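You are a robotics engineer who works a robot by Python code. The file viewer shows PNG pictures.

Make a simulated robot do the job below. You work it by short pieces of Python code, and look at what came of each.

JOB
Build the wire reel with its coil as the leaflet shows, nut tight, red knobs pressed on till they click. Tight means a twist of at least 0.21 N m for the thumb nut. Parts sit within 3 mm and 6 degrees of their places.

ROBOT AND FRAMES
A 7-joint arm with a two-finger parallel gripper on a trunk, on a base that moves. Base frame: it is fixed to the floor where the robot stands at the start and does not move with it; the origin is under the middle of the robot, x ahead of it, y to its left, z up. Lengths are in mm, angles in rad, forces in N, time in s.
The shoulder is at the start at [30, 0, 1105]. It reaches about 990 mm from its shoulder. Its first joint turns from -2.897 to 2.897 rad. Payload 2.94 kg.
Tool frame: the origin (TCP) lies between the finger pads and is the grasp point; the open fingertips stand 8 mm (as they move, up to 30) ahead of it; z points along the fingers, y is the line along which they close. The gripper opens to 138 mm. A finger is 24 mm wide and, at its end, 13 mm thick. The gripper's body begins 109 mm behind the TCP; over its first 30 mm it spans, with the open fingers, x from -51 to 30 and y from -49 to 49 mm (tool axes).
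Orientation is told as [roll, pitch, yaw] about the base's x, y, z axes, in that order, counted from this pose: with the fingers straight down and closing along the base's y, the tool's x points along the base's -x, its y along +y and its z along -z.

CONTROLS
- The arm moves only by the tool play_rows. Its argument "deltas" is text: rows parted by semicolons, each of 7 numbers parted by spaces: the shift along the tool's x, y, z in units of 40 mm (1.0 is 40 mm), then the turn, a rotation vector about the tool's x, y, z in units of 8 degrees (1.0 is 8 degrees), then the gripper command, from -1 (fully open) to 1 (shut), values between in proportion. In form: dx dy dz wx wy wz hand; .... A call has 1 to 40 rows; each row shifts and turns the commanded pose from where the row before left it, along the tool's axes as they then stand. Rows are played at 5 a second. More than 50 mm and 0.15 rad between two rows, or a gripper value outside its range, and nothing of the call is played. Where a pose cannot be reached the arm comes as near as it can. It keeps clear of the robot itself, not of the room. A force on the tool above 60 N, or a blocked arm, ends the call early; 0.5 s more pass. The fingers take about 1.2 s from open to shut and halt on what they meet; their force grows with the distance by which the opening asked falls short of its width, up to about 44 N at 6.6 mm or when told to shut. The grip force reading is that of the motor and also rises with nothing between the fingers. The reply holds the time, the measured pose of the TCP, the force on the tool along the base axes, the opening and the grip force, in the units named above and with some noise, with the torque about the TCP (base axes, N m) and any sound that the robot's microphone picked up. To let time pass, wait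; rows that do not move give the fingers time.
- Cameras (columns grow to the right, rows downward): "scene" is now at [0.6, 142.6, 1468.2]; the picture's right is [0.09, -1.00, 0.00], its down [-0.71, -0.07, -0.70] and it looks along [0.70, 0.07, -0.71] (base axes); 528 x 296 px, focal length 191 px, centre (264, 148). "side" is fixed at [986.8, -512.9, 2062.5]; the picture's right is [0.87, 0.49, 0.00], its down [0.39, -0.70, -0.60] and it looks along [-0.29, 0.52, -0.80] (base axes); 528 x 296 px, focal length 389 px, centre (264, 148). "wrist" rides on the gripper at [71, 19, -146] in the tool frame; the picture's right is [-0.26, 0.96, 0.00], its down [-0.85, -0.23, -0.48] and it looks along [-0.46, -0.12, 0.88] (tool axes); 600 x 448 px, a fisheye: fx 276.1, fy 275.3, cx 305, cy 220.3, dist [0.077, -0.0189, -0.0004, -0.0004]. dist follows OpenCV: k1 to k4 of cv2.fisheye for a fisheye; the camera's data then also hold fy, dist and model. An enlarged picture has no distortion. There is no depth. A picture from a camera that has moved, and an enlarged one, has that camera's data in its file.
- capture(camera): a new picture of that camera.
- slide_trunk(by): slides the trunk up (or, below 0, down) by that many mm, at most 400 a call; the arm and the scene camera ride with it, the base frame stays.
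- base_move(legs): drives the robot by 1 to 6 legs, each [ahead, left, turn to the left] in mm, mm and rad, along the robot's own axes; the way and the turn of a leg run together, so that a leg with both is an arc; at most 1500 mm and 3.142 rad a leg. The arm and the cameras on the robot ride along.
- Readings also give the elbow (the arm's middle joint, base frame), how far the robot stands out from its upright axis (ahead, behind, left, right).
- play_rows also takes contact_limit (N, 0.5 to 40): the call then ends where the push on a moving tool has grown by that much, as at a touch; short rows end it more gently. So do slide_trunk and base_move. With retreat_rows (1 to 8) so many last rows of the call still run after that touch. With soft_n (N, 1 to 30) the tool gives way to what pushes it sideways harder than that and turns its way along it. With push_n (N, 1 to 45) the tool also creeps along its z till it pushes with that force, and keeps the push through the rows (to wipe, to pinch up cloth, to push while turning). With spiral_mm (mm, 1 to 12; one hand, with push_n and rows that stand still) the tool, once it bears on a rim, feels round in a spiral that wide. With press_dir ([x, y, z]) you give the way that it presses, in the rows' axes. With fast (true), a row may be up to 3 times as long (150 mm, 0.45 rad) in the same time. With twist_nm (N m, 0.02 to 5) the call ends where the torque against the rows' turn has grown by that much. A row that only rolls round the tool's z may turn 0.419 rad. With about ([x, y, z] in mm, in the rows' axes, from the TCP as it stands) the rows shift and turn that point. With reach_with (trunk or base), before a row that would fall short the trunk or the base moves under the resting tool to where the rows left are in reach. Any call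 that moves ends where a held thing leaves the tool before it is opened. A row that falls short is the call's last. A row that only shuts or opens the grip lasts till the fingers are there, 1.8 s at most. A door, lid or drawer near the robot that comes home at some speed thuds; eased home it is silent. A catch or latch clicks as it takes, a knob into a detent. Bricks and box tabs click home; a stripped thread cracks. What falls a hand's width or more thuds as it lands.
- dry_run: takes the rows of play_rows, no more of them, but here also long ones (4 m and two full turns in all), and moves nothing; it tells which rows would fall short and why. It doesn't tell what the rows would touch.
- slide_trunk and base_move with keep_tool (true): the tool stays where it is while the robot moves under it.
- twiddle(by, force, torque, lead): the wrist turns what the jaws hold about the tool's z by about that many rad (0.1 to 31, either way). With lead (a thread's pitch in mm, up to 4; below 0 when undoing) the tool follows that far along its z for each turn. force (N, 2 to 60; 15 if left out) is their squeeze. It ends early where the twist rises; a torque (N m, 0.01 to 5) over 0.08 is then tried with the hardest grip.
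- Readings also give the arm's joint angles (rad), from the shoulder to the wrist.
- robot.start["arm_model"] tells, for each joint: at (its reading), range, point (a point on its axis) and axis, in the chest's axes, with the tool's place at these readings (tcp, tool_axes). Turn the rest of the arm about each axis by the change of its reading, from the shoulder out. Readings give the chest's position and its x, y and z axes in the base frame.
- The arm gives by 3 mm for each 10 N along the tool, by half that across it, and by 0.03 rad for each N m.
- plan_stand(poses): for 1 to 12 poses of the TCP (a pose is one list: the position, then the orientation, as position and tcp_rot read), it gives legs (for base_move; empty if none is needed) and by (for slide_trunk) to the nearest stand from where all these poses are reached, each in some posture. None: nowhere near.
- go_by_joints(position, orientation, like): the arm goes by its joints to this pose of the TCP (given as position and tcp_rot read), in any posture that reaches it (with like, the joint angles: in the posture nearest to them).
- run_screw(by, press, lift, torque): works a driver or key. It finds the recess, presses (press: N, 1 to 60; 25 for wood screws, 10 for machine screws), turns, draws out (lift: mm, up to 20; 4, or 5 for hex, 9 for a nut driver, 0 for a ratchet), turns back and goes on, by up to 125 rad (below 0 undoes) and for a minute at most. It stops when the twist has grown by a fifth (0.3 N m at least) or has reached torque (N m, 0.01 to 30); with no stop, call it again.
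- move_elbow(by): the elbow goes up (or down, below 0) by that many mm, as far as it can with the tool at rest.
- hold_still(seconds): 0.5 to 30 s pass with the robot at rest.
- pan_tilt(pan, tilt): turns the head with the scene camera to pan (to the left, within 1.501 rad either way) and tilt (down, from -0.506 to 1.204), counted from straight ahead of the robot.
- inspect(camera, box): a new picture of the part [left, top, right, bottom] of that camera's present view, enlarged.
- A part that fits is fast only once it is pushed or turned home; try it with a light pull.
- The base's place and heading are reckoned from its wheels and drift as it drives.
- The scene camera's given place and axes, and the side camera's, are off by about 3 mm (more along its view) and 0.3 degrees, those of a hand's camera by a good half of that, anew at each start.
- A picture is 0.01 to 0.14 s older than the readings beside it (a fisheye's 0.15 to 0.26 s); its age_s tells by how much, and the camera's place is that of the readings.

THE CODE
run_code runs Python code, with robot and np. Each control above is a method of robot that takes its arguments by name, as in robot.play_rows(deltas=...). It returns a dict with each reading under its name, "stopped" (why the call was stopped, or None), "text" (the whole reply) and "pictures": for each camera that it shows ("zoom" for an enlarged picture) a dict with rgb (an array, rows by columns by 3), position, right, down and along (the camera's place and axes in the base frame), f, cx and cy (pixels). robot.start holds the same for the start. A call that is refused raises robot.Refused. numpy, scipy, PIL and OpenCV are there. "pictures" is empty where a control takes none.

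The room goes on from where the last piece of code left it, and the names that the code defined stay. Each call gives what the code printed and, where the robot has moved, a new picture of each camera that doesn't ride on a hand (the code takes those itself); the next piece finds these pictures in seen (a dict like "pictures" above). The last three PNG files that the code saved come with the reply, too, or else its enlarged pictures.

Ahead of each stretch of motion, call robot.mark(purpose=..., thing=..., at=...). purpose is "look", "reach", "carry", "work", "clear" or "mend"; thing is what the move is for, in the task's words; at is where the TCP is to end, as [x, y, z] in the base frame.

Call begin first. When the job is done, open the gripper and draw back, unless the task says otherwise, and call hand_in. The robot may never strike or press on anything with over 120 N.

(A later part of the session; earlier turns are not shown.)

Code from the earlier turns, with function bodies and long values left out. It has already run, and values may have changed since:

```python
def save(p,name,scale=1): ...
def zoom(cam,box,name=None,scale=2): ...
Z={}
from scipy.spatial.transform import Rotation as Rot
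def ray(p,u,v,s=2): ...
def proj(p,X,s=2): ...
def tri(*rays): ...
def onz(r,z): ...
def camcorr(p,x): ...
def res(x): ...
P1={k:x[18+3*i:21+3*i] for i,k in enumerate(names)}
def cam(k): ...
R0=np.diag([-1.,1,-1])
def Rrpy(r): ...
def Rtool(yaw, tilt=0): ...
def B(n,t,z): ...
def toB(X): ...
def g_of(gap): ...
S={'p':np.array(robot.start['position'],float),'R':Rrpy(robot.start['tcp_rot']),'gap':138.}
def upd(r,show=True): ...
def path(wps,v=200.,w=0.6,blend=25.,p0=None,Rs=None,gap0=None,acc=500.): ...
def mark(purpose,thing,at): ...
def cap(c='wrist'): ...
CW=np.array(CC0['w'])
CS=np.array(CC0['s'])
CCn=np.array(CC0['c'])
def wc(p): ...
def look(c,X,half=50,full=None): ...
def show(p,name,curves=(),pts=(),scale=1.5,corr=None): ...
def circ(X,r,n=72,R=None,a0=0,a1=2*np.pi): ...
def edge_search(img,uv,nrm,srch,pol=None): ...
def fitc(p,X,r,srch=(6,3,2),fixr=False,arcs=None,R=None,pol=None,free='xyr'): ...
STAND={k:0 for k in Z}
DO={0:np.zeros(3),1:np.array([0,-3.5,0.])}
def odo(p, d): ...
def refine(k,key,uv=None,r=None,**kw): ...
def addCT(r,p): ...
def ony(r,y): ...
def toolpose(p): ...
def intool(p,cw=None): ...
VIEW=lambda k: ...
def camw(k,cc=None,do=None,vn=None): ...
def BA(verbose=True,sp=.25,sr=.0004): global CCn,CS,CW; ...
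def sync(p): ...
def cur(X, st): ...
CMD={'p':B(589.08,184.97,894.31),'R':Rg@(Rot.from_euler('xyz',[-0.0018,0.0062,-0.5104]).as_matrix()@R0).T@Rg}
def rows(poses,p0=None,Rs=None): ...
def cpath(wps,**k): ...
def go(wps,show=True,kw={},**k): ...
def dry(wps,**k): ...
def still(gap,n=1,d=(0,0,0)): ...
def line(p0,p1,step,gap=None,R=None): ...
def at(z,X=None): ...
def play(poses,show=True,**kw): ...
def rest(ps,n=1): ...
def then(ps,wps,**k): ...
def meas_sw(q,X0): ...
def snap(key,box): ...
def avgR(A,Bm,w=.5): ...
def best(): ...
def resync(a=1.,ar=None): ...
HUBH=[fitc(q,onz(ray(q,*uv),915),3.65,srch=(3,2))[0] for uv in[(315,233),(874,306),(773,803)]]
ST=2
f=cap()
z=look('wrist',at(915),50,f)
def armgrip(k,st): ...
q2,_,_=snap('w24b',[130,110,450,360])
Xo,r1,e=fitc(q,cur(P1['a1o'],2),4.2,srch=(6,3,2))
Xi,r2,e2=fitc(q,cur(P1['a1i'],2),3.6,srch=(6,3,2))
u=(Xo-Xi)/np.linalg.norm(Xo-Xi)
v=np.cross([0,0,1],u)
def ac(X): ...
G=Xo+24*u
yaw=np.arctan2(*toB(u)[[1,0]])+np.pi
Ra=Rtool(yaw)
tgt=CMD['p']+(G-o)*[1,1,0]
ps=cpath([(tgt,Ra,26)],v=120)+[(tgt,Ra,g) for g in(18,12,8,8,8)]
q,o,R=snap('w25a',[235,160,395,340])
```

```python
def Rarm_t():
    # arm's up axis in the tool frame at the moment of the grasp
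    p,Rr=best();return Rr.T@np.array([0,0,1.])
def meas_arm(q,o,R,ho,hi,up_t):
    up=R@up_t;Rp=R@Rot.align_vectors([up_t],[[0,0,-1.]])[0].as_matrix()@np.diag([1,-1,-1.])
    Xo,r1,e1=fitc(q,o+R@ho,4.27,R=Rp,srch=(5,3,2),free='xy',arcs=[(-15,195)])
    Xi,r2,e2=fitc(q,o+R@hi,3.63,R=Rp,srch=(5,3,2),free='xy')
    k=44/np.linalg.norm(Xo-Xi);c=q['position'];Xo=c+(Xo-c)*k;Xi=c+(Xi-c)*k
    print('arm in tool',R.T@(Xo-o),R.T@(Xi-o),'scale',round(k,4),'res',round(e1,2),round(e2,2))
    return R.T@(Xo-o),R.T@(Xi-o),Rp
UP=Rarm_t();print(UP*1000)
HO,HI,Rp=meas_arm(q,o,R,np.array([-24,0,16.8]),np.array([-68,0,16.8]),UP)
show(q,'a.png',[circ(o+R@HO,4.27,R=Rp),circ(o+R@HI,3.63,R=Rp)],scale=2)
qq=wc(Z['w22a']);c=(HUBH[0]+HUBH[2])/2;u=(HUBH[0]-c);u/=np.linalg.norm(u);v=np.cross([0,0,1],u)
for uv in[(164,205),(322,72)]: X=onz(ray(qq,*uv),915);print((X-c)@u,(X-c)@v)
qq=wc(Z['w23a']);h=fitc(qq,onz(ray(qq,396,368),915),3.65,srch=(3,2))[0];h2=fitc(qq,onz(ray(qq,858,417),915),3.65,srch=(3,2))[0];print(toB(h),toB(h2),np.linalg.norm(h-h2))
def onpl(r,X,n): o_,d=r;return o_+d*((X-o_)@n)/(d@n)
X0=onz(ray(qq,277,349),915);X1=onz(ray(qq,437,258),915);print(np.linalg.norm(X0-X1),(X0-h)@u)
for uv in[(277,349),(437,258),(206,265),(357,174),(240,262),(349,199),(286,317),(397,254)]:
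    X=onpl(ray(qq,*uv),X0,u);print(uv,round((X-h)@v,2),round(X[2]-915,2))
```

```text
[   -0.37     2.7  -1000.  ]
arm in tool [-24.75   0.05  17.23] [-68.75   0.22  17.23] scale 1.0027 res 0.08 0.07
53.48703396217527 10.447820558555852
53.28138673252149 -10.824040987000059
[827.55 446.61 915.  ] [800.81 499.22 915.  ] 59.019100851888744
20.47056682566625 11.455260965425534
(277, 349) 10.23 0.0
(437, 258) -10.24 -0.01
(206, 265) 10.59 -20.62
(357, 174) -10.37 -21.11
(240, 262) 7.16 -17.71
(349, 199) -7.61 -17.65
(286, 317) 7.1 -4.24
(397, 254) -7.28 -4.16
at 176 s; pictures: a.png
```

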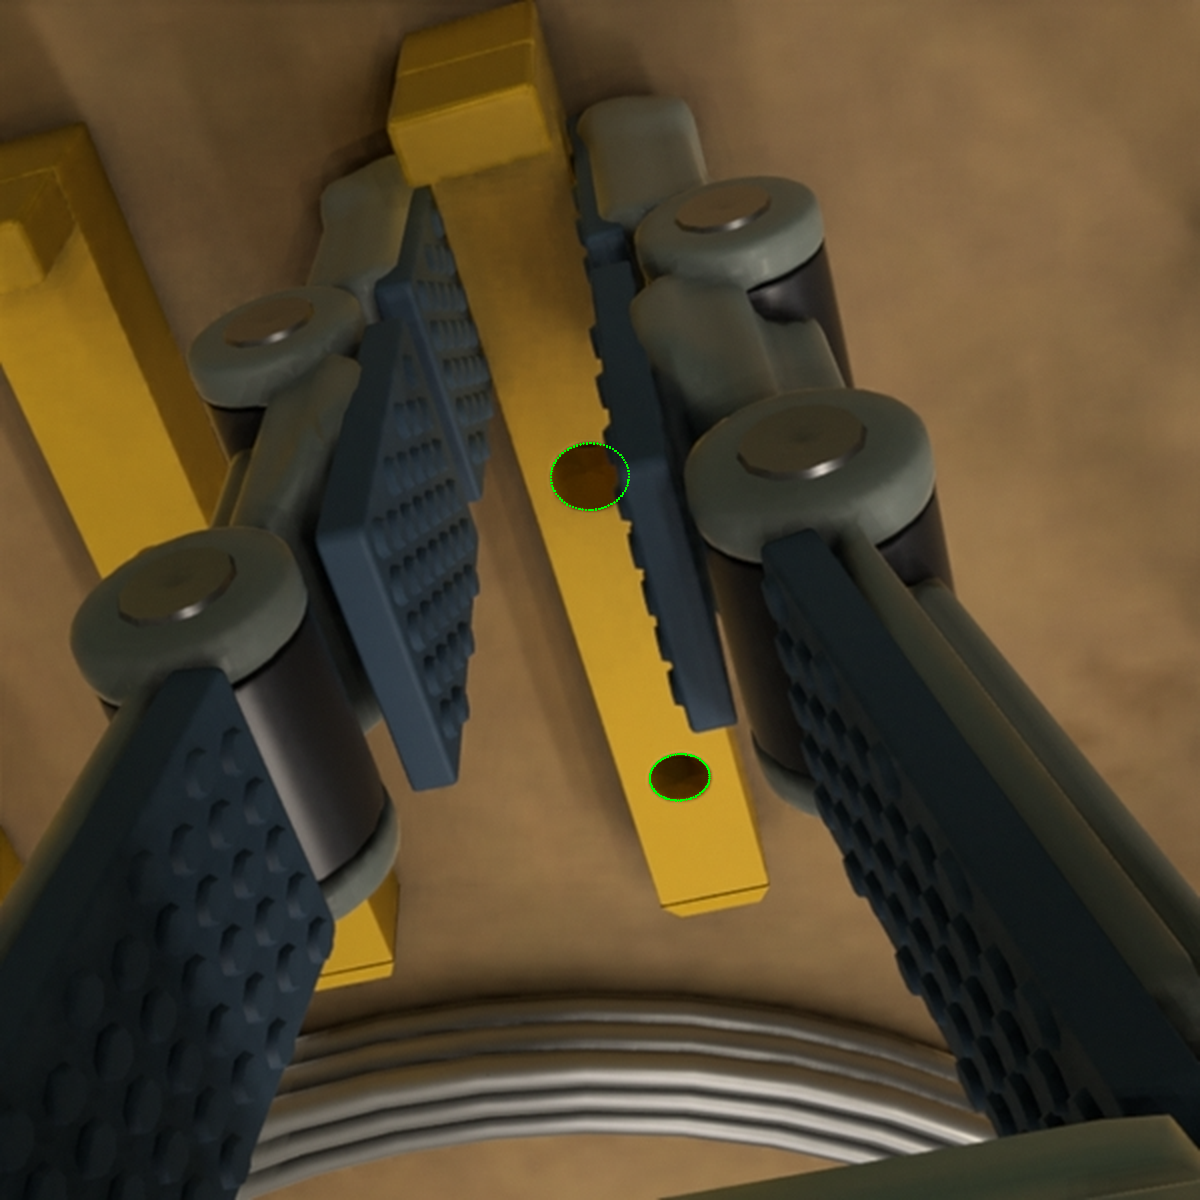

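```python
resync(.3)
HC=B(840.8,487.4,914.1);PHI=np.radians(71.8)
def udir(phi): return B(-np.cos(phi),-np.sin(phi),0)
def armpose(hc,phi,dr,HO,HI,UP):
    # tool pose that puts the held arm in line with the socket at phi, dr outside of its seat
    u=udir(phi);zt=UP/np.linalg.norm(UP);xt=HO-HI;xt=xt-(xt@zt)*zt;xt/=np.linalg.norm(xt)
    Rt=np.stack([u,np.cross([0,0,1],u),[0,0,1]],1)@np.stack([xt,np.cross(zt,xt),zt],1).T
    return hc+u*(42+dr)-[0,0,3.8]-Rt@HI,Rt
pre,Rpre=armpose(HC,PHI,42,HO,HI,UP);seat,_=armpose(HC,PHI,0,HO,HI,UP);print(toB(pre),toB(seat))
p=CMD['p'].copy()
mark('carry','first arm',seat)
ps=cpath([(p+[0,0,60],None,None),(pre+udir(PHI)*70+[0,0,25],Rpre,None),(pre+udir(PHI)*12,Rpre,None)],v=220)
ps=then(ps,[(pre,Rpre,None)],v=40)
print(len(ps),robot.dry_run(deltas=rows(ps))['text'])
play(rest(ps,3))
q,o,R=snap('w26a',[250,230,410,390]);show(q,'a.png',pts=[HC+42*udir(PHI+k*np.pi/2) for k in range(4)],scale=2)
Z['s26']=look('side',HC+udir(PHI)*40,44);show(Z['s26'],'b.png',scale=2)
Z['c26']=look('scene',HC+udir(PHI)*40,44);show(Z['c26'],'c.png',scale=2)
```

```text
[793.1  342.28 927.51] [806.21 382.18 927.51]
17 every row is in reach
t=180.5 B [792.   342.79 929.1 ] F [ 0.27  0.68 -1.5 ] T [-0.03  0.03  0.  ] gap 13.9 33.7 err [-1.1   0.51  1.59] [3. 0. 1.]
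     ['mean force: [0.13, 0.4, -0.28]']
cam-pose [792.01 341.49 927.74] err [-1.09 -0.8   0.24] [ 1. -2.  0.]
at 181 s; pictures: scene, side, a.png, b.png, c.png
```

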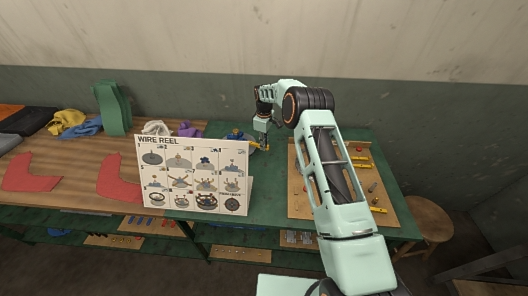

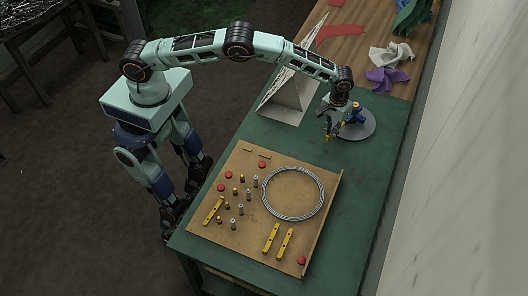

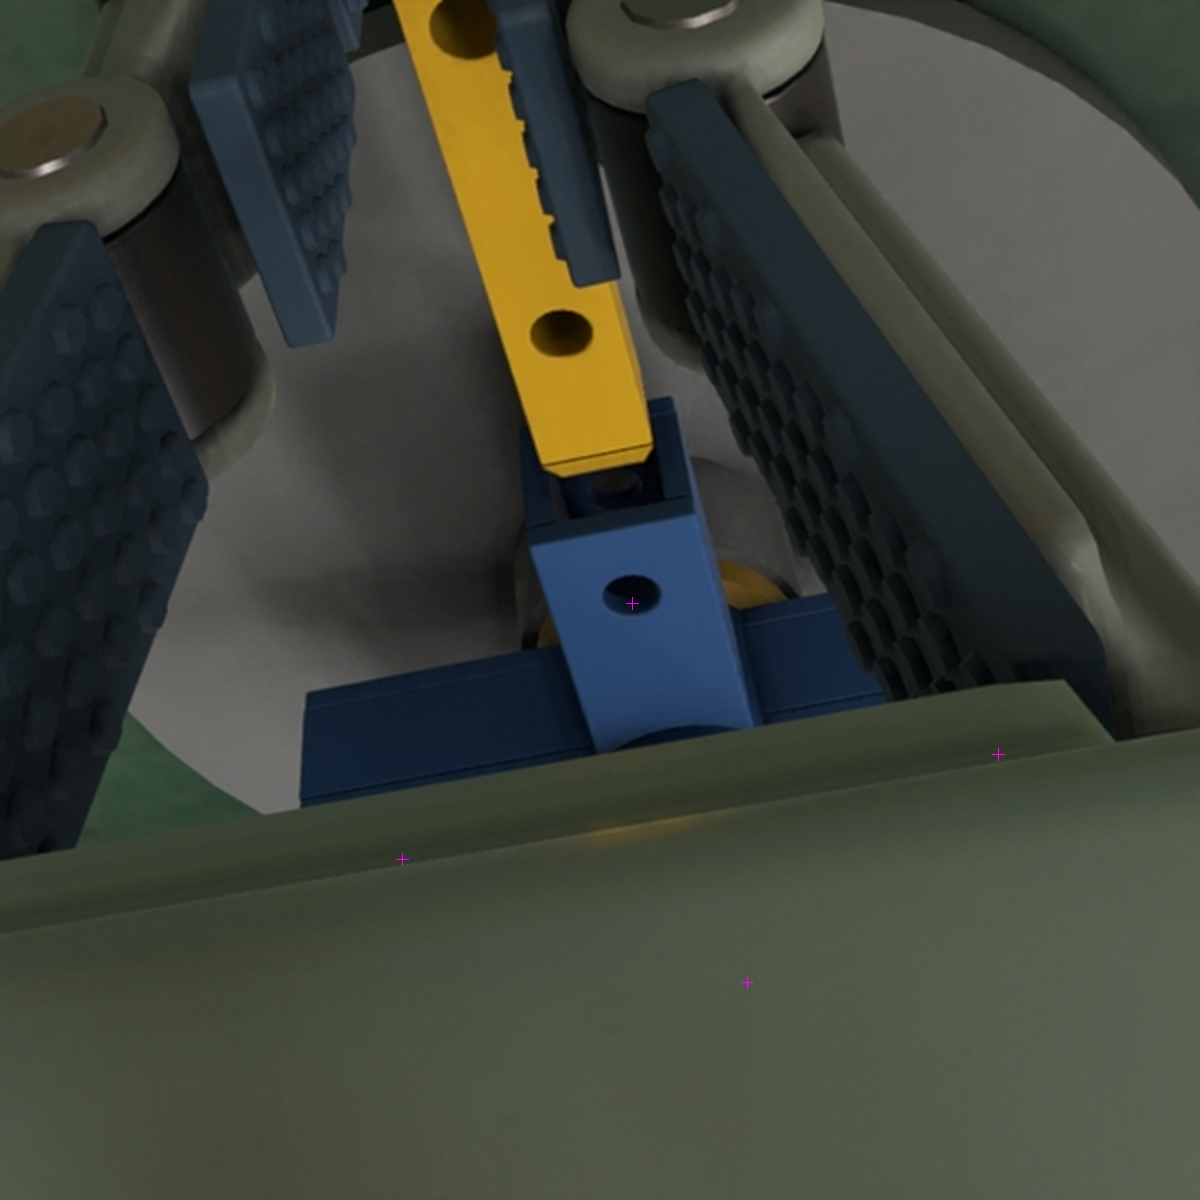

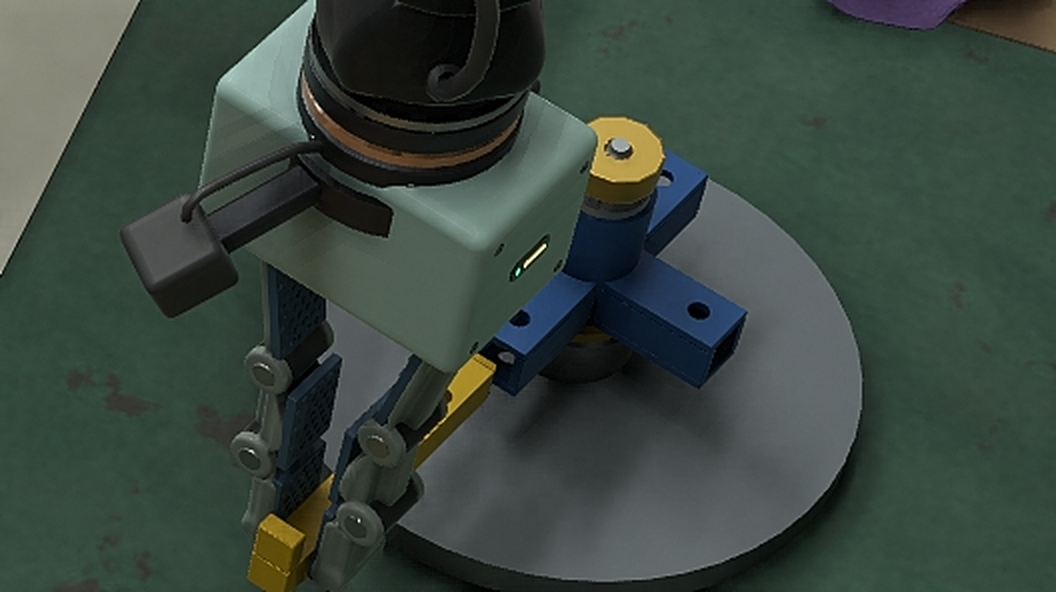

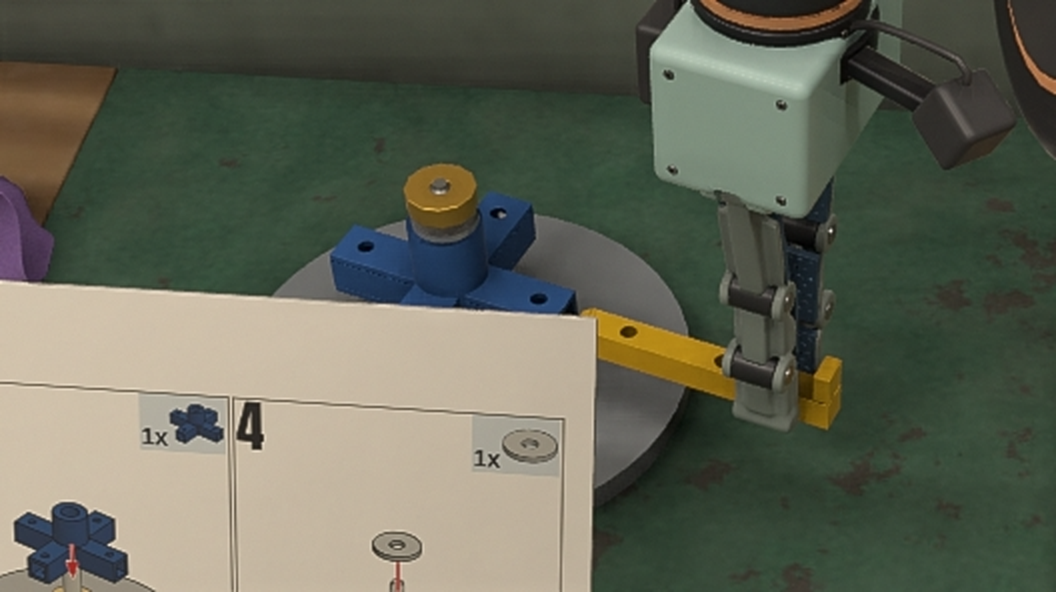

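```python
def sc(z): return camcorr(z,CCn)
def holeray(q,X,r,srch=(6,3,2),**k):
    Xf,rr,e=fitc(q,X,r,srch=srch,free='xy',**k);d=Xf-q['position'];return (q['position'],d/np.linalg.norm(d)),Xf,e
def arm_vs_socket(q,o,R,qs,phi,hc,pic=True):
    u=udir(phi);v=np.cross([0,0,1],u)
    rh,Xh,e1=holeray(q,hc+42*u,3.65,srch=(8,4,2));ra,Xa,e2=holeray(q,o+R@HI,3.63,srch=(4,2))
    sh,Yh,e3=holeray(qs,Xh,3.6,srch=(5,3,1.5));sa,Ya,e4=holeray(qs,Xa,3.55,srch=(5,3,1.5))
    Th,eh=tri(rh,sh);Ta,ea=tri(ra,sa)
    d=Ta-Th;print('res',np.round([e1,e2,e3,e4],2),'hub hole',toB(Th),eh,'arm hole',toB(Ta),ea,'in tool',R.T@(Xa-o))
    print('tri: along %.2f side %.2f height %.2f (want -3.8)'%(d@u,d@v,d[2]))
    d2=Xa-Xh;print('wrist only: along %.2f side %.2f height %.2f'%(d2@u,d2@v,d2[2]))
    if pic:
        show(q,'a.png',[circ(Xh,3.65),circ(Xa,3.63)],scale=1.5);show(qs,'b.png',[circ(Yh,3.65,24),circ(Ya,3.63,24)],scale=2)
    return d,Th
d,Th=arm_vs_socket(q,o,R,sc(Z['c26']),PHI,HC)
qs=sc(Z['c26'])
hs=[holeray(qs,HC+42*udir(PHI+k*np.pi/2),3.6)[1] for k in(0,1,2)];print(toB(np.array(hs)),np.degrees(np.arctan2(*toB(hs[2]-hs[0])[[1,0]])))
```

```text
res [0.07 0.09 0.17 0.07] hub hole [827.43 447.07 913.09] [0.06, 0.06] arm hole [813.57 407.03 910.4 ] [0.06, 0.06] in tool [-68.8    0.21  17.23]
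tri: along 42.37 side -0.66 height -2.69 (want -3.8)
wrist only: along 41.45 side -0.58 height -3.43
[[826.28 446.78 914.1 ]
 [879.4  473.52 914.1 ]
 [852.49 526.53 914.1 ]] 71.8059190235609
at 181 s; pictures: a.png, b.png
```

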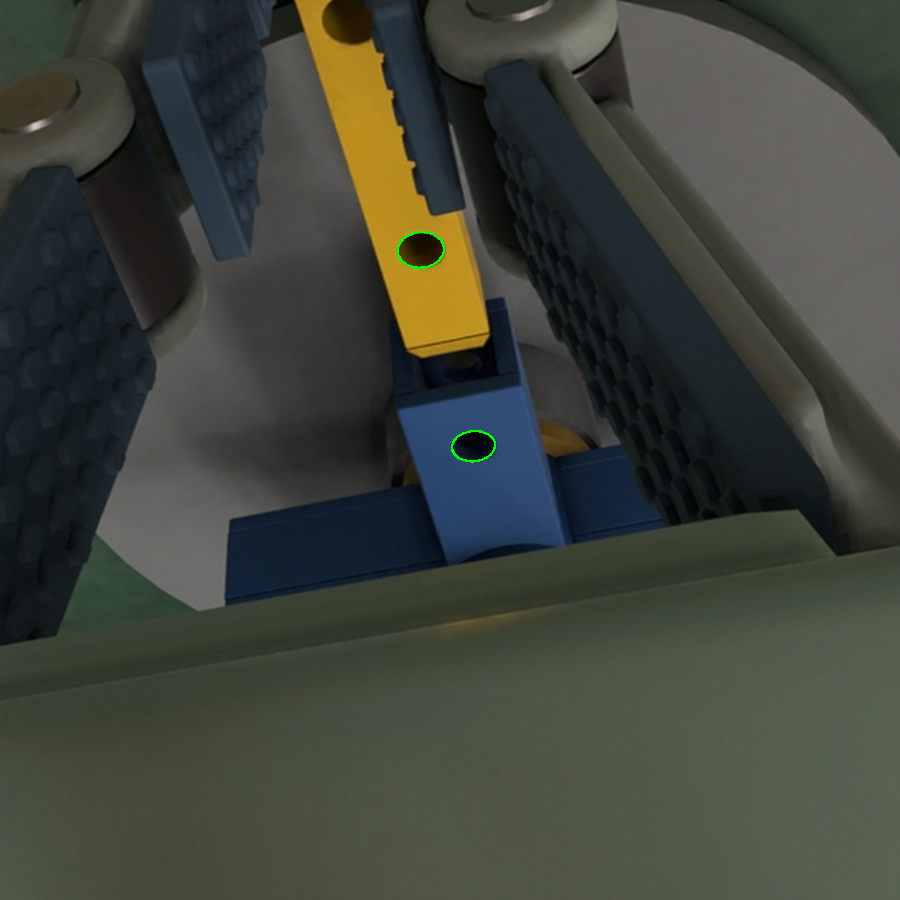

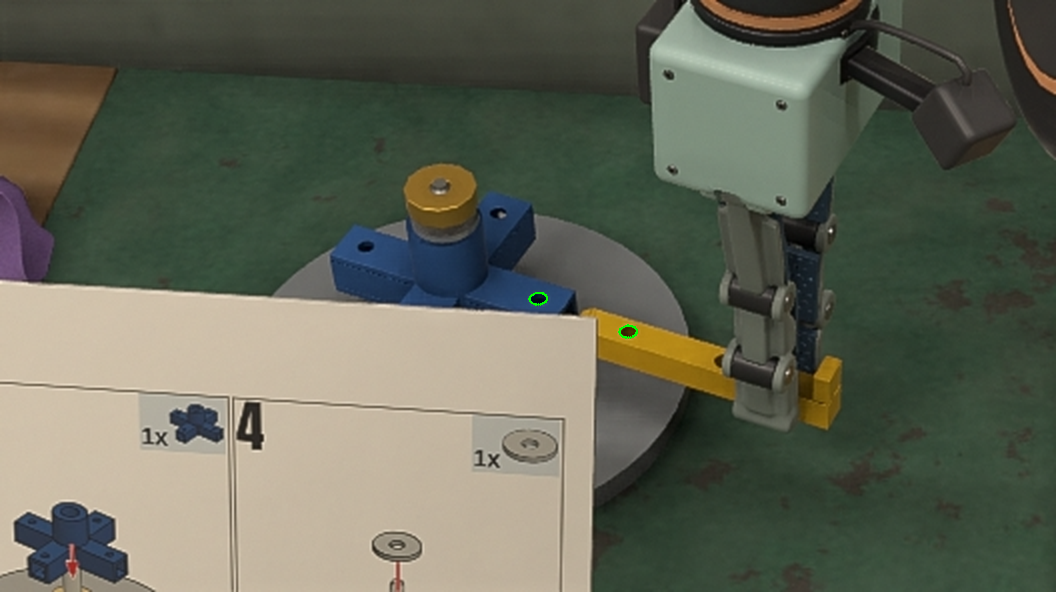

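```python
def insert_arm(d,phi,lim=8,over=2.0):
    u=udir(phi);v=np.cross([0,0,1],u)
    p=CMD['p']-v*(d@v)+[0,0,-3.8-d[2]]-u*2
    L=d@u-2
    ps=[(p,CMD['R'],S['gap'])]+line(p,p-u*10,2.5)+line(p-u*10,p-u*(L-3),5)+line(p-u*(L-3),p-u*(L+over),1.5)
    r=play(ps,contact_limit=lim);print('left to the nominal seat',round(float((CMD['p']-(p-u*L))@u),2));return r
mark('work','first arm',seat)
insert_arm(d,PHI)
q,o,R=snap('w27a',[280,230,380,330]);show(q,'a.png',scale=2)
Z['c27']=look('scene',HC+udir(PHI)*40,44);show(Z['c27'],'b.png',scale=2)
```

```text
t=183.7 B [807.08 382.47 927.4 ] F [-2.38 -3.68  1.2 ] T [0.02 0.01 0.07] gap 13.9 34.3 err [-0.5  -1.75  1.  ] [4. 2. 3.]
left to the nominal seat -2.0
cam-pose [806.13 382.15 928.04] err [-1.45 -2.07  1.64] [ 4. -1.  2.]
at 184 s; pictures: scene, side, a.png, b.png
```

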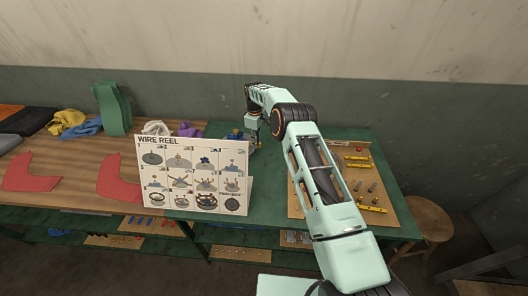

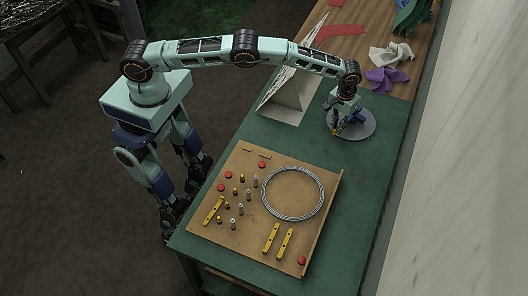

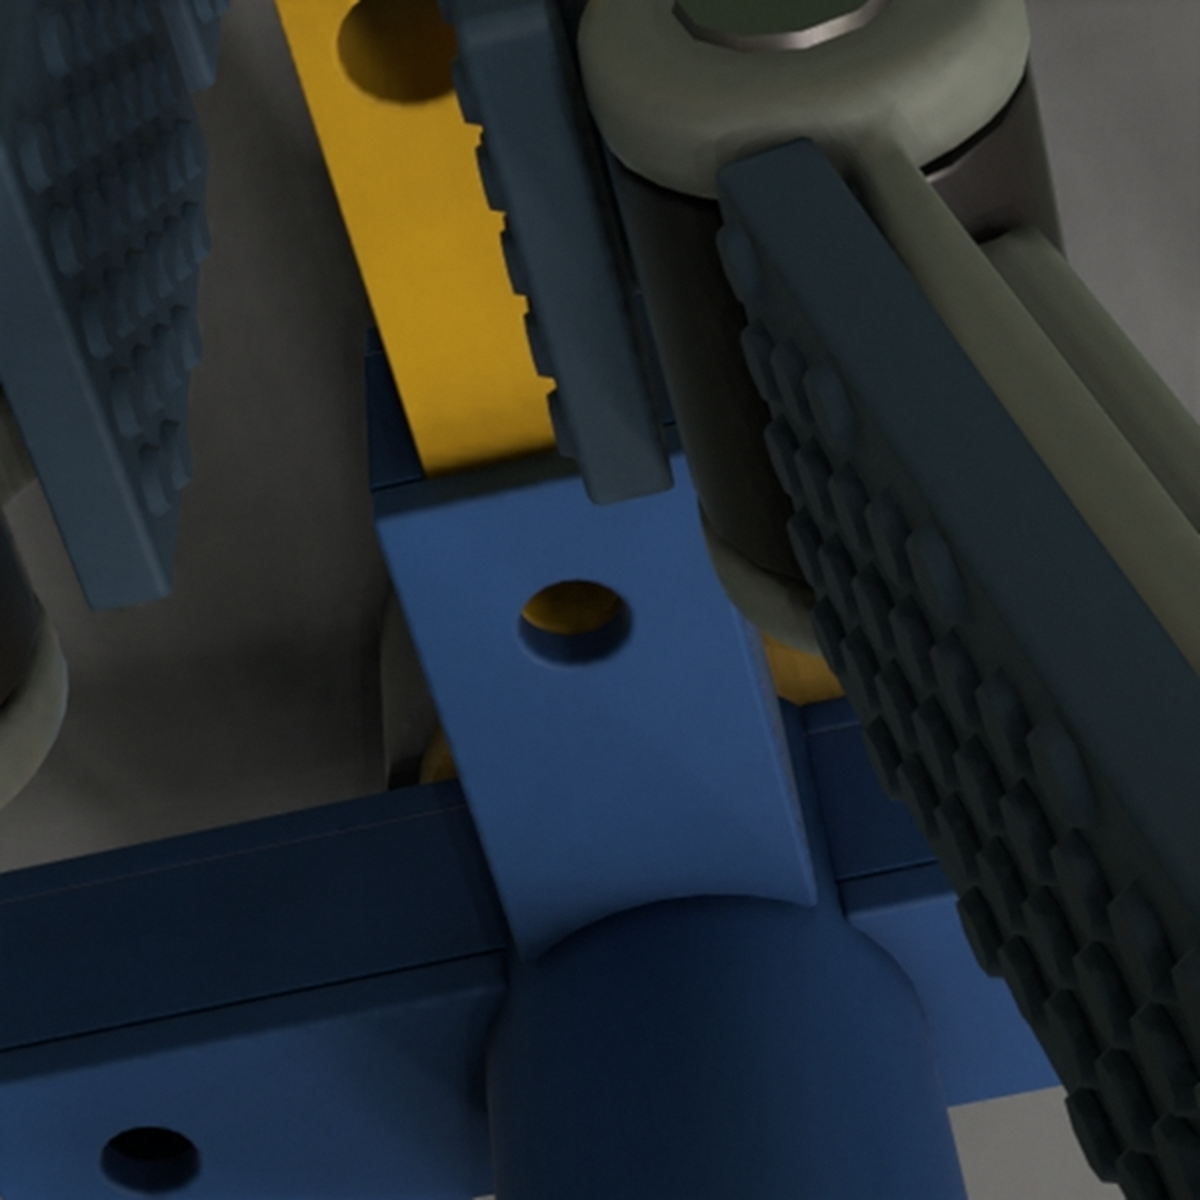

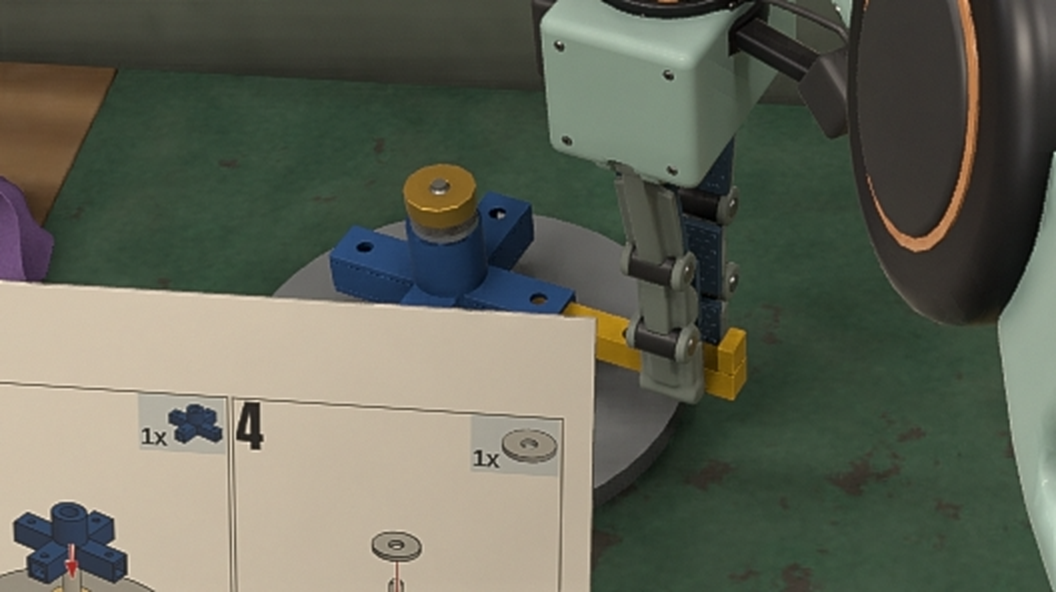

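```python
rh,Xh,e=holeray(q,HC+42*udir(PHI),3.65,srch=(10,4,2));X=onz(rh,(o+R@HI)[2]+3.8);print('hub hole in tool',R.T@(X-o),'arm hole',HI,e)
def sd(z,st): # side camera in the reckoned frame of a stand
    q=camcorr(z,CS);d=DO[st];Rz=Rot.from_euler('z',d[2]).as_matrix()
    q['position']=cur(q['position'],st)
    for a in('right','down','along'): q[a]=Rz.T@q[a]
    return q
zs=look('side',S['p']+S['R']@[80,20,-160],44);zc=look('scene',B(612,420,1100),44)
o26,R26=toolpose(Z['w26a'])
def box(c,Rm,h): 
    pts=[]
    for i in range(3):
        for s1 in(-1,1):
            for s2 in(-1,1):
                for t in np.linspace(-1,1,14):
                    v=np.roll([t,s1,s2],i);pts.append(c+Rm@(v*h))
    return np.array(pts)
w=Z['w26a'];Rc=np.stack([w['right'],w['down'],w['along']],1)
bx=box(w['position']-15*w['along'],Rc,np.array([15,15,14]))
show(sc(Z['c26']),'a.png',[bx],scale=2);show(sd(Z['s26'],2),'b.png',[bx],scale=2)
bt=(bx-o26)@R26;print(bt.min(0),bt.max(0),'max radius',np.hypot(bt[:,0]+110.8,bt[:,1]).max())
for nm,a,b in [('TR',(373,322),(701,86)),('TL',(522,52),(102,90)),('footR',(392,537),(784,312))]:
    X,e=tri(ray(camw('s_leaf'),*a),ray(camw('c_leaf'),*b)); print(nm,toB(cur(X,2)),e)
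print('TR again',toB(tri(ray(sd(Z['s_leaf'],2),373,322),ray(sc(Z['c26']),596,319))[0]))
Fo=toB(onz(ray(sd(Z['s_leaf'],2),412,472),855));print('support foot',Fo)
for uv in[(395,400),(385,360),(376,327)]:
    o_,d_=ray(sd(Z['s_leaf'],2),*uv);o_,d_=toB(o_),toB(d_);print(o_+d_*(Fo[1]-o_[1])/d_[1])
```

```text
hub hole in tool [-68.65   0.26  13.43] arm hole [-68.75   0.22  17.23] 0.29319339754203355
[  54.81    0.78 -178.88] [ 100.98   40.08 -139.91] max radius 212.0703610513112
TR [ 612.61  379.56 1112.45] [0.45, 0.45]
TL [ 607.89  796.59 1114.53] [0.79, 0.79]
footR [650.46 378.01 852.67] [0.35, 0.35]
TR again [ 611.91  379.57 1111.37]
support foot [639.34 462.12 855.  ]
[614.38 462.12 945.12]
[600.84 462.12 991.88]
[ 589.39  462.12 1028.68]
at 184 s; pictures: a.png, b.png
```

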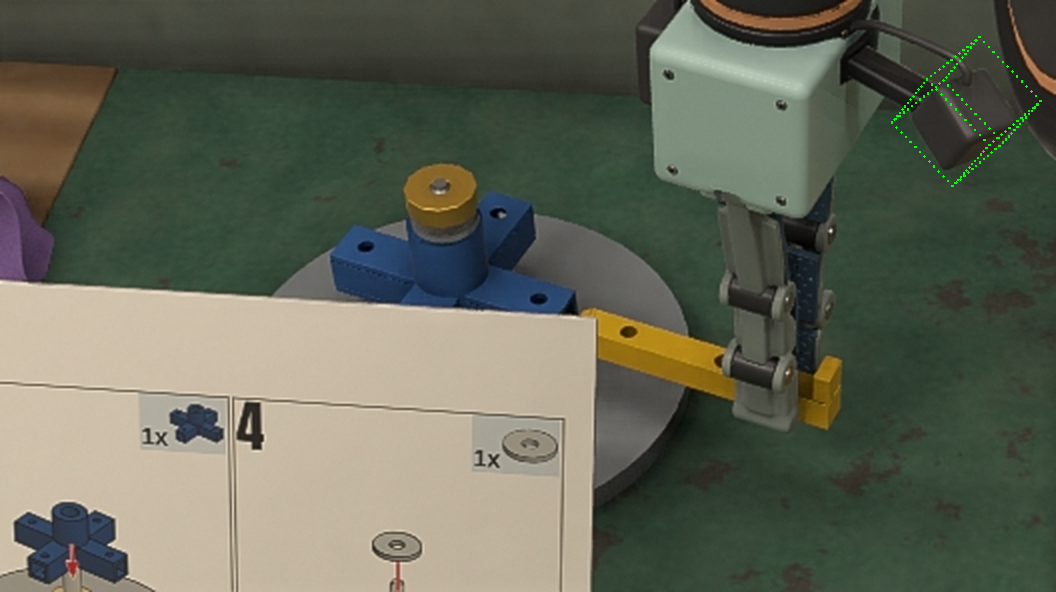

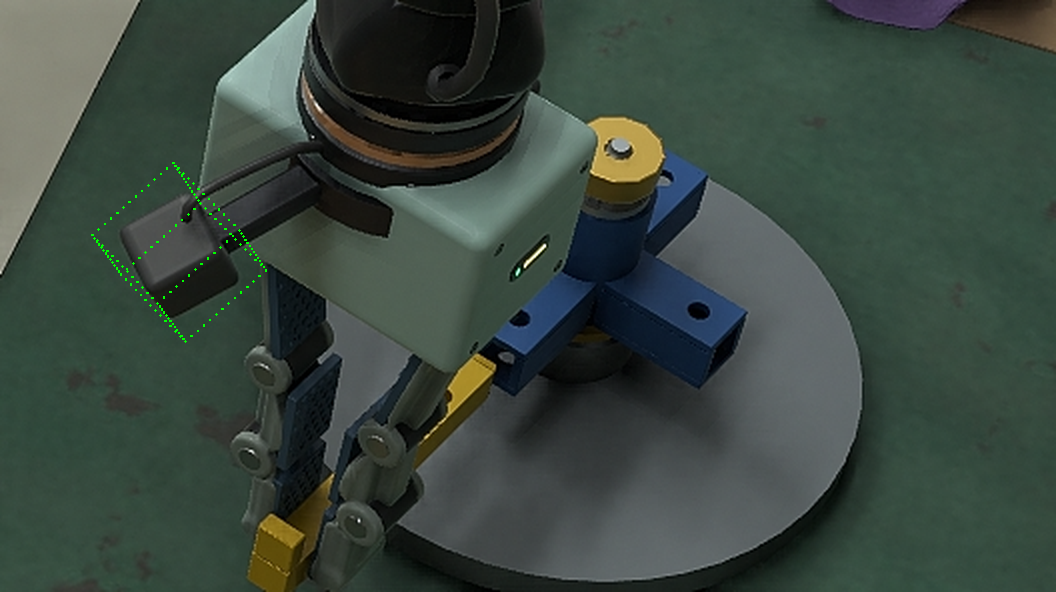

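```python
def swing(phi,dphi,rad,push=1.0,T=3.0):
    # CMD is 'over' mm inside the nominal seat; turn about the spindle
    u=udir(phi);c=SEAT-u*rad;n=int(round(T/.2));ps=[]
    z0=CMD['p'][2]
    for i in range(1,n+1):
        s=i/n;s=s-np.sin(2*np.pi*s)/(2*np.pi)*.6;Rz=Rot.from_euler('z',dphi*s).as_matrix()
        ps.append((c+Rz@(u*(rad-push)),Rz@CMD['R'],S['gap']))
    return ps,c
SEAT=CMD['p']+udir(PHI)*2.0;RAD=42-HI[0]
ps,CEN=swing(PHI,-np.pi/2,RAD,1.3,3.6);print(toB(CEN),robot.dry_run(deltas=rows(ps))['text'])
mark('work','hub',ps[-1][0])
r=play(rest(ps,2),contact_limit=14)
print(r['elbow'],r['joint angles'])
q,o,R=snap('w28a',[280,230,380,330]);show(q,'a.png',scale=2)
Z['s28']=look('side',HC+udir(0)*30,44);show(Z['s28'],'b.png',scale=2)
```

```text
[841.55 487.53 926.4 ] every row is in reach
t=191.3 B [735.5 522.2 926.2] F [-0.13 -1.29  0.  ] T [-0.01 -0.02 -0.11] gap 13.9 33.9 err [-2.07  0.48 -0.2 ] [1. 2. 4.]
     ['mean force: [0.06, -0.76, -0.1]']
[411.7, 381.5, 1294.9] [-0.623, 1.248, -0.105, 0.703, 0.112, 1.192, 0.864]
cam-pose [735.51 520.94 927.11] err [-2.06 -0.77  0.71] [0. 4. 2.]
at 191 s; pictures: scene, side, a.png, b.png
```

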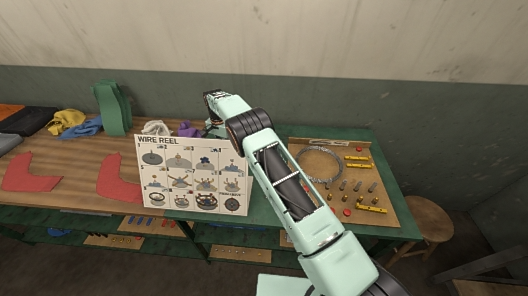

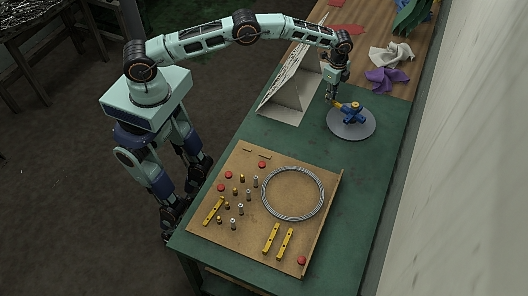

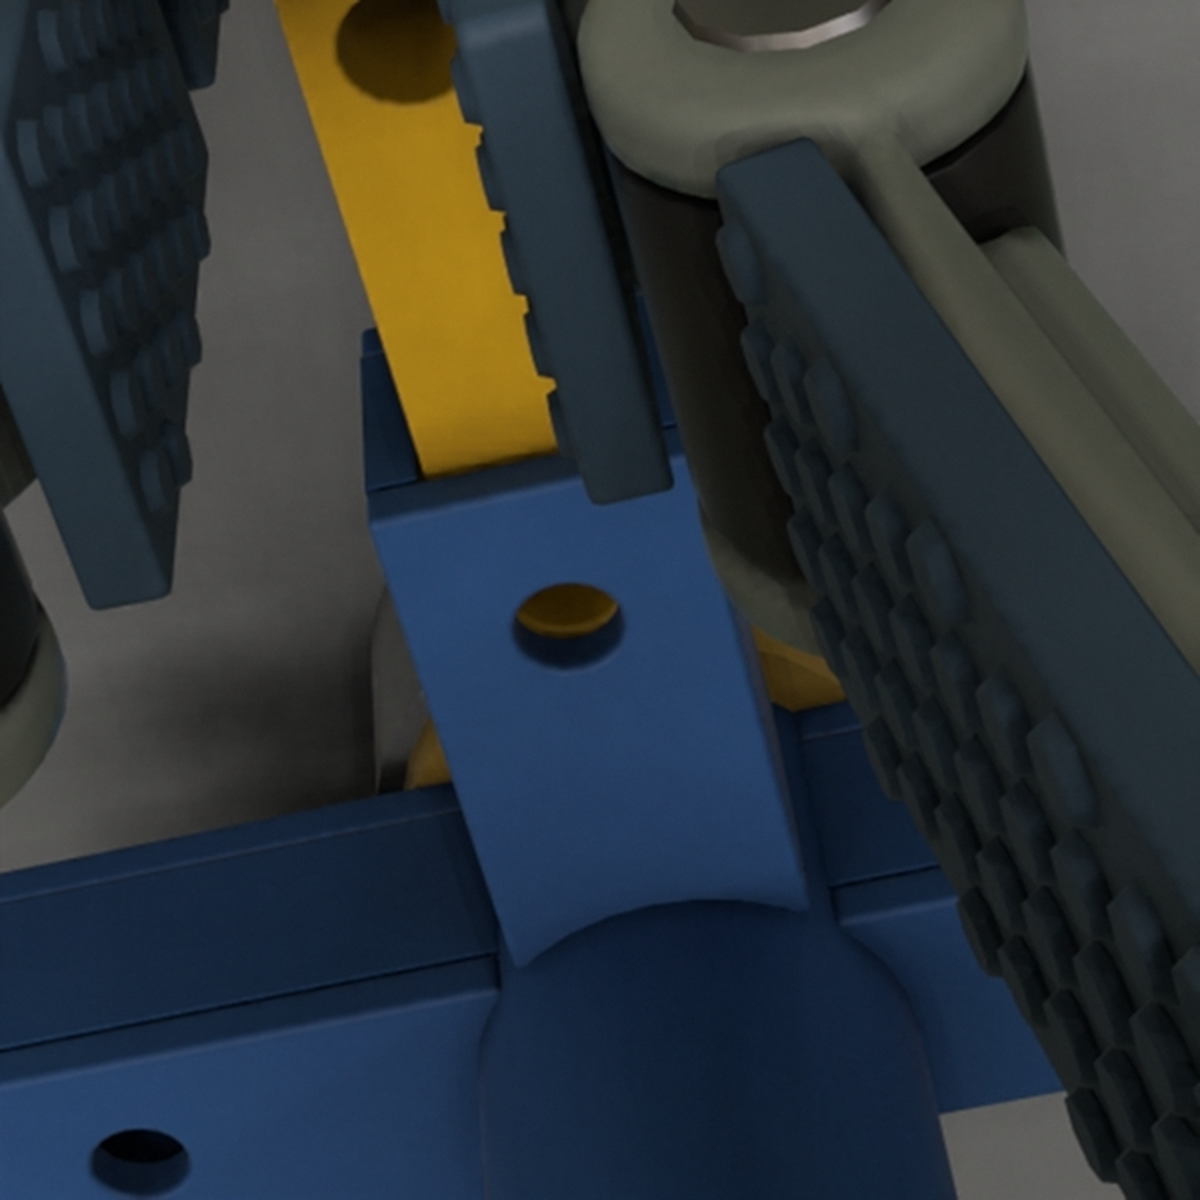

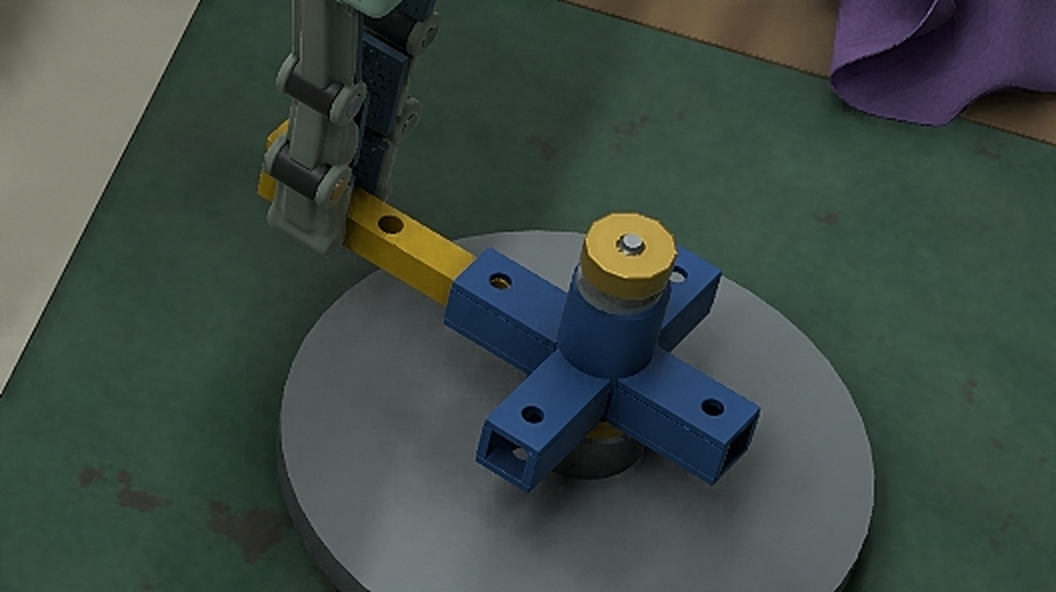

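```python
def reseat(phi,dd=1.5):
    u=udir(phi);p=CMD['p'].copy()
    return play(rest(line(p,p-u*dd,.8),1))
def leave_arm(phi,name,up=48):
    p=CMD['p'].copy();u=udir(phi)
    mark('clear',name,p+[0,0,up])
    ps=[(p,CMD['R'],14),(p+u*1,CMD['R'],22),(p+u*1+[0,0,2],CMD['R'],28)]
    return then(ps,[(p+u*1+[0,0,up],None,30)])
mark('work','first arm',CMD['p'])
reseat(PHI-np.pi/2,1.2)
play(leave_arm(PHI-np.pi/2,'first arm'))
def hover_arm(k,name):
    G,u=armgrip(k,2);Ra=Rtool(np.arctan2(*toB(u)[[1,0]])+np.pi)
    mark('reach',name,at(891,G))
    ps=cpath([(B(750,300,985),Rtool(np.radians(25)),None),(at(975,G)+B(0,45,0),Ra,32),(at(925,G),Ra,32)],v=220)
    t=robot.dry_run(deltas=rows(ps))['text'];print(len(ps),t);assert 'every row' in t
    play(rest(ps,3))
hover_arm(2,'second arm')
q,o,R=snap('w29a',[225,130,385,330]);resync(.5)
def meas_lying(k,q):
    Xo,r1,e=fitc(q,cur(P1['a%so'%k],ST),4.26,srch=(8,4,2),free='xy');Xi,r2,e2=fitc(q,cur(P1['a%si'%k],ST),3.62,srch=(8,4,2),free='xy')
    print(toB(Xo),e,toB(Xi),e2,np.linalg.norm(Xo-Xi));show(q,'a.png',[circ(Xo,4.26),circ(Xi,3.62)],scale=1.5);return Xo,Xi
Xo,Xi=meas_lying(2,q)
Z['s29']=look('side',HC+udir(0)*20,44);show(Z['s29'],'b.png',scale=2)
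```

```text
t=192.0 B [735.94 522.56 926.1 ] F [-1.28 -0.77  0.2 ] T [-0.03  0.01 -0.09] gap 13.9 34.2 err [-2.77  1.22 -0.3 ] [1. 2. 2.]
t=194.0 B [736.53 521.49 975.5 ] F [-0.41 -0.06  0.3 ] T [ 0.01  0.02 -0.02] gap 29.7 0.1 err [-1.23 -0.16  1.1 ] [ 1. -0.  2.]
20 every row is in reach
t=198.7 B [ 742.29 -147.7   924.1 ] F [-0.33  0.74 -0.6 ] T [ 0.02  0.01 -0.01] gap 31.7 0.0 err [-0.78  0.79 -0.9 ] [0. 0. 1.]
     ['mean force: [-0.03, 0.1, -0.09]']
cam-pose [ 741.19 -148.73  923.89] err [-1.89 -0.24 -1.11] [ 1. -2.  1.]
[ 742.21 -125.33  872.74] 0.05807512961410782 [742.27 -81.46 872.74] 0.054520302671005556 43.86610825585152
at 199 s; pictures: scene, side, a.png, b.png
```

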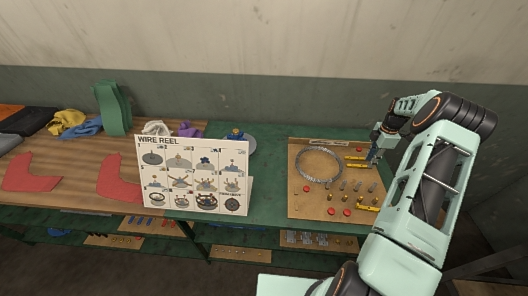

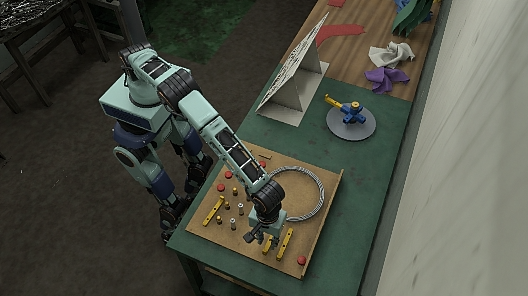

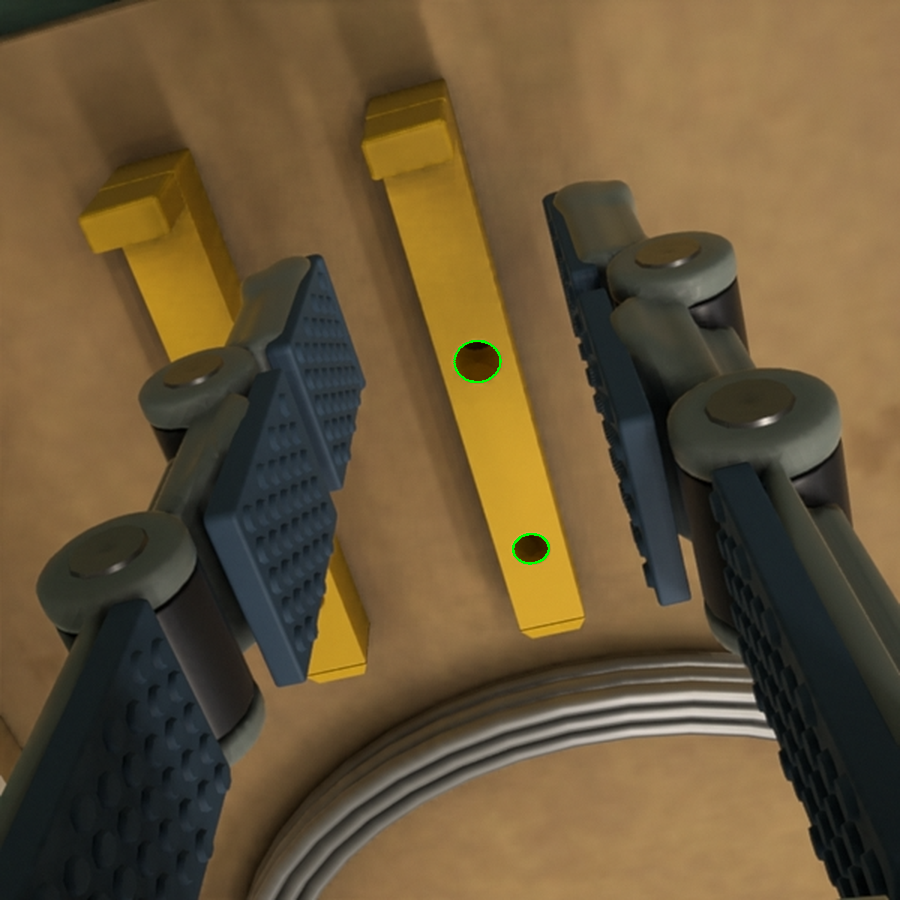

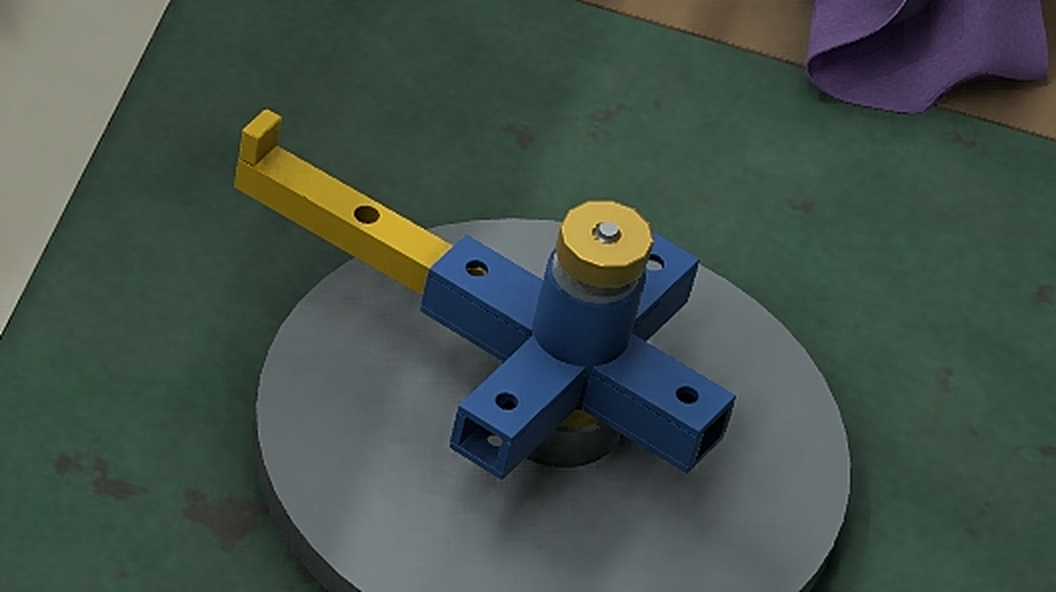

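```python
def hub_side(z,phi,arms=(),st=None):
    qs=sd(z,st or ST);hs=[]
    for k in(0,1,3):
        hs.append(holeray(qs,HC+42*udir(phi+k*np.pi/2),3.6,srch=(6,3,1.5))[1])
    c=(hs[1]+hs[2])/2;d=toB(hs[1]-hs[2]);ph=np.arctan2(-d[1],-d[0])-np.pi/2
    print('hub centre',toB(c),'phi',np.degrees(ph)%360,'radii',[round(float(np.linalg.norm(h-c)),2) for h in hs])
    cv=[circ(h,3.6,24) for h in hs]
    for k in arms:
        X=holeray(qs,c+86*udir(ph+k*np.pi/2)-[0,0,4.3],4.25,srch=(6,3,1.5))[1];u=udir(ph+k*np.pi/2)
        print(' arm',k,'r %.2f side %.2f'%((X-c)@u,np.cross(u,X-c)[2]));cv.append(circ(X,4.25,24))
    show(qs,'c.png',cv,scale=2)
    return (ph+np.pi)%(2*np.pi)-np.pi
PHI=hub_side(Z['s29'],np.radians(71.8),arms=[3])
def grip_arm(Xo,Xi,o,name,key):
    global HO,HI,UP
    u=(Xo-Xi)*[1,1,0];u/=np.linalg.norm(u);G=Xo+24*u
    Ra=Rtool(np.arctan2(*toB(u)[[1,0]])+np.pi)
    tgt=CMD['p']+(G-o)*[1,1,0];tgt[2]=891.3
    mark('reach',name,tgt)
    play(cpath([(tgt,Ra,26)],v=120)+[(tgt,Ra,g) for g in(18,12,8,8,8)])
    q,o,R=snap(key,[235,160,395,340]);UP=Rarm_t();UP=np.array([(UP[0]*2+(CMD['R'].T@[0,0,1.])[0])/3,0,-1.])
    HO,HI,Rp=meas_arm(q,o,R,np.array([-24.3,0,18]),np.array([-68.3,0.1,18]),UP)
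    show(q,'a.png',[circ(o+R@HO,4.27,R=Rp),circ(o+R@HI,3.63,R=Rp)],scale=1.5);resync(.3)
grip_arm(Xo,Xi,o,'second arm','w30a')
```

```text
hub centre [839.98 487.47 914.1 ] phi 71.54764768853667 radii [42.08, 41.81, 41.81]
 arm 3 r 85.52 side 0.92
t=201.2 B [ 743.09 -148.78  891.1 ] F [-0.41 -0.06  0.6 ] T [-0.01  0.01  0.03] gap 14.0 34.0 err [-0.31  0.17 -0.2 ] [0. 2. 2.]
     ['mean force: [0.16, -0.02, -0.01]']
cam-pose [ 742.89 -150.31  890.86] err [-0.51 -1.36 -0.44] [-0.  2.  1.]
arm in tool [-25.07   0.03  18.8 ] [-69.07   0.11  18.8 ] scale 1.0049 res 0.12 0.06
at 201 s; pictures: scene, side, c.png, a.png
```

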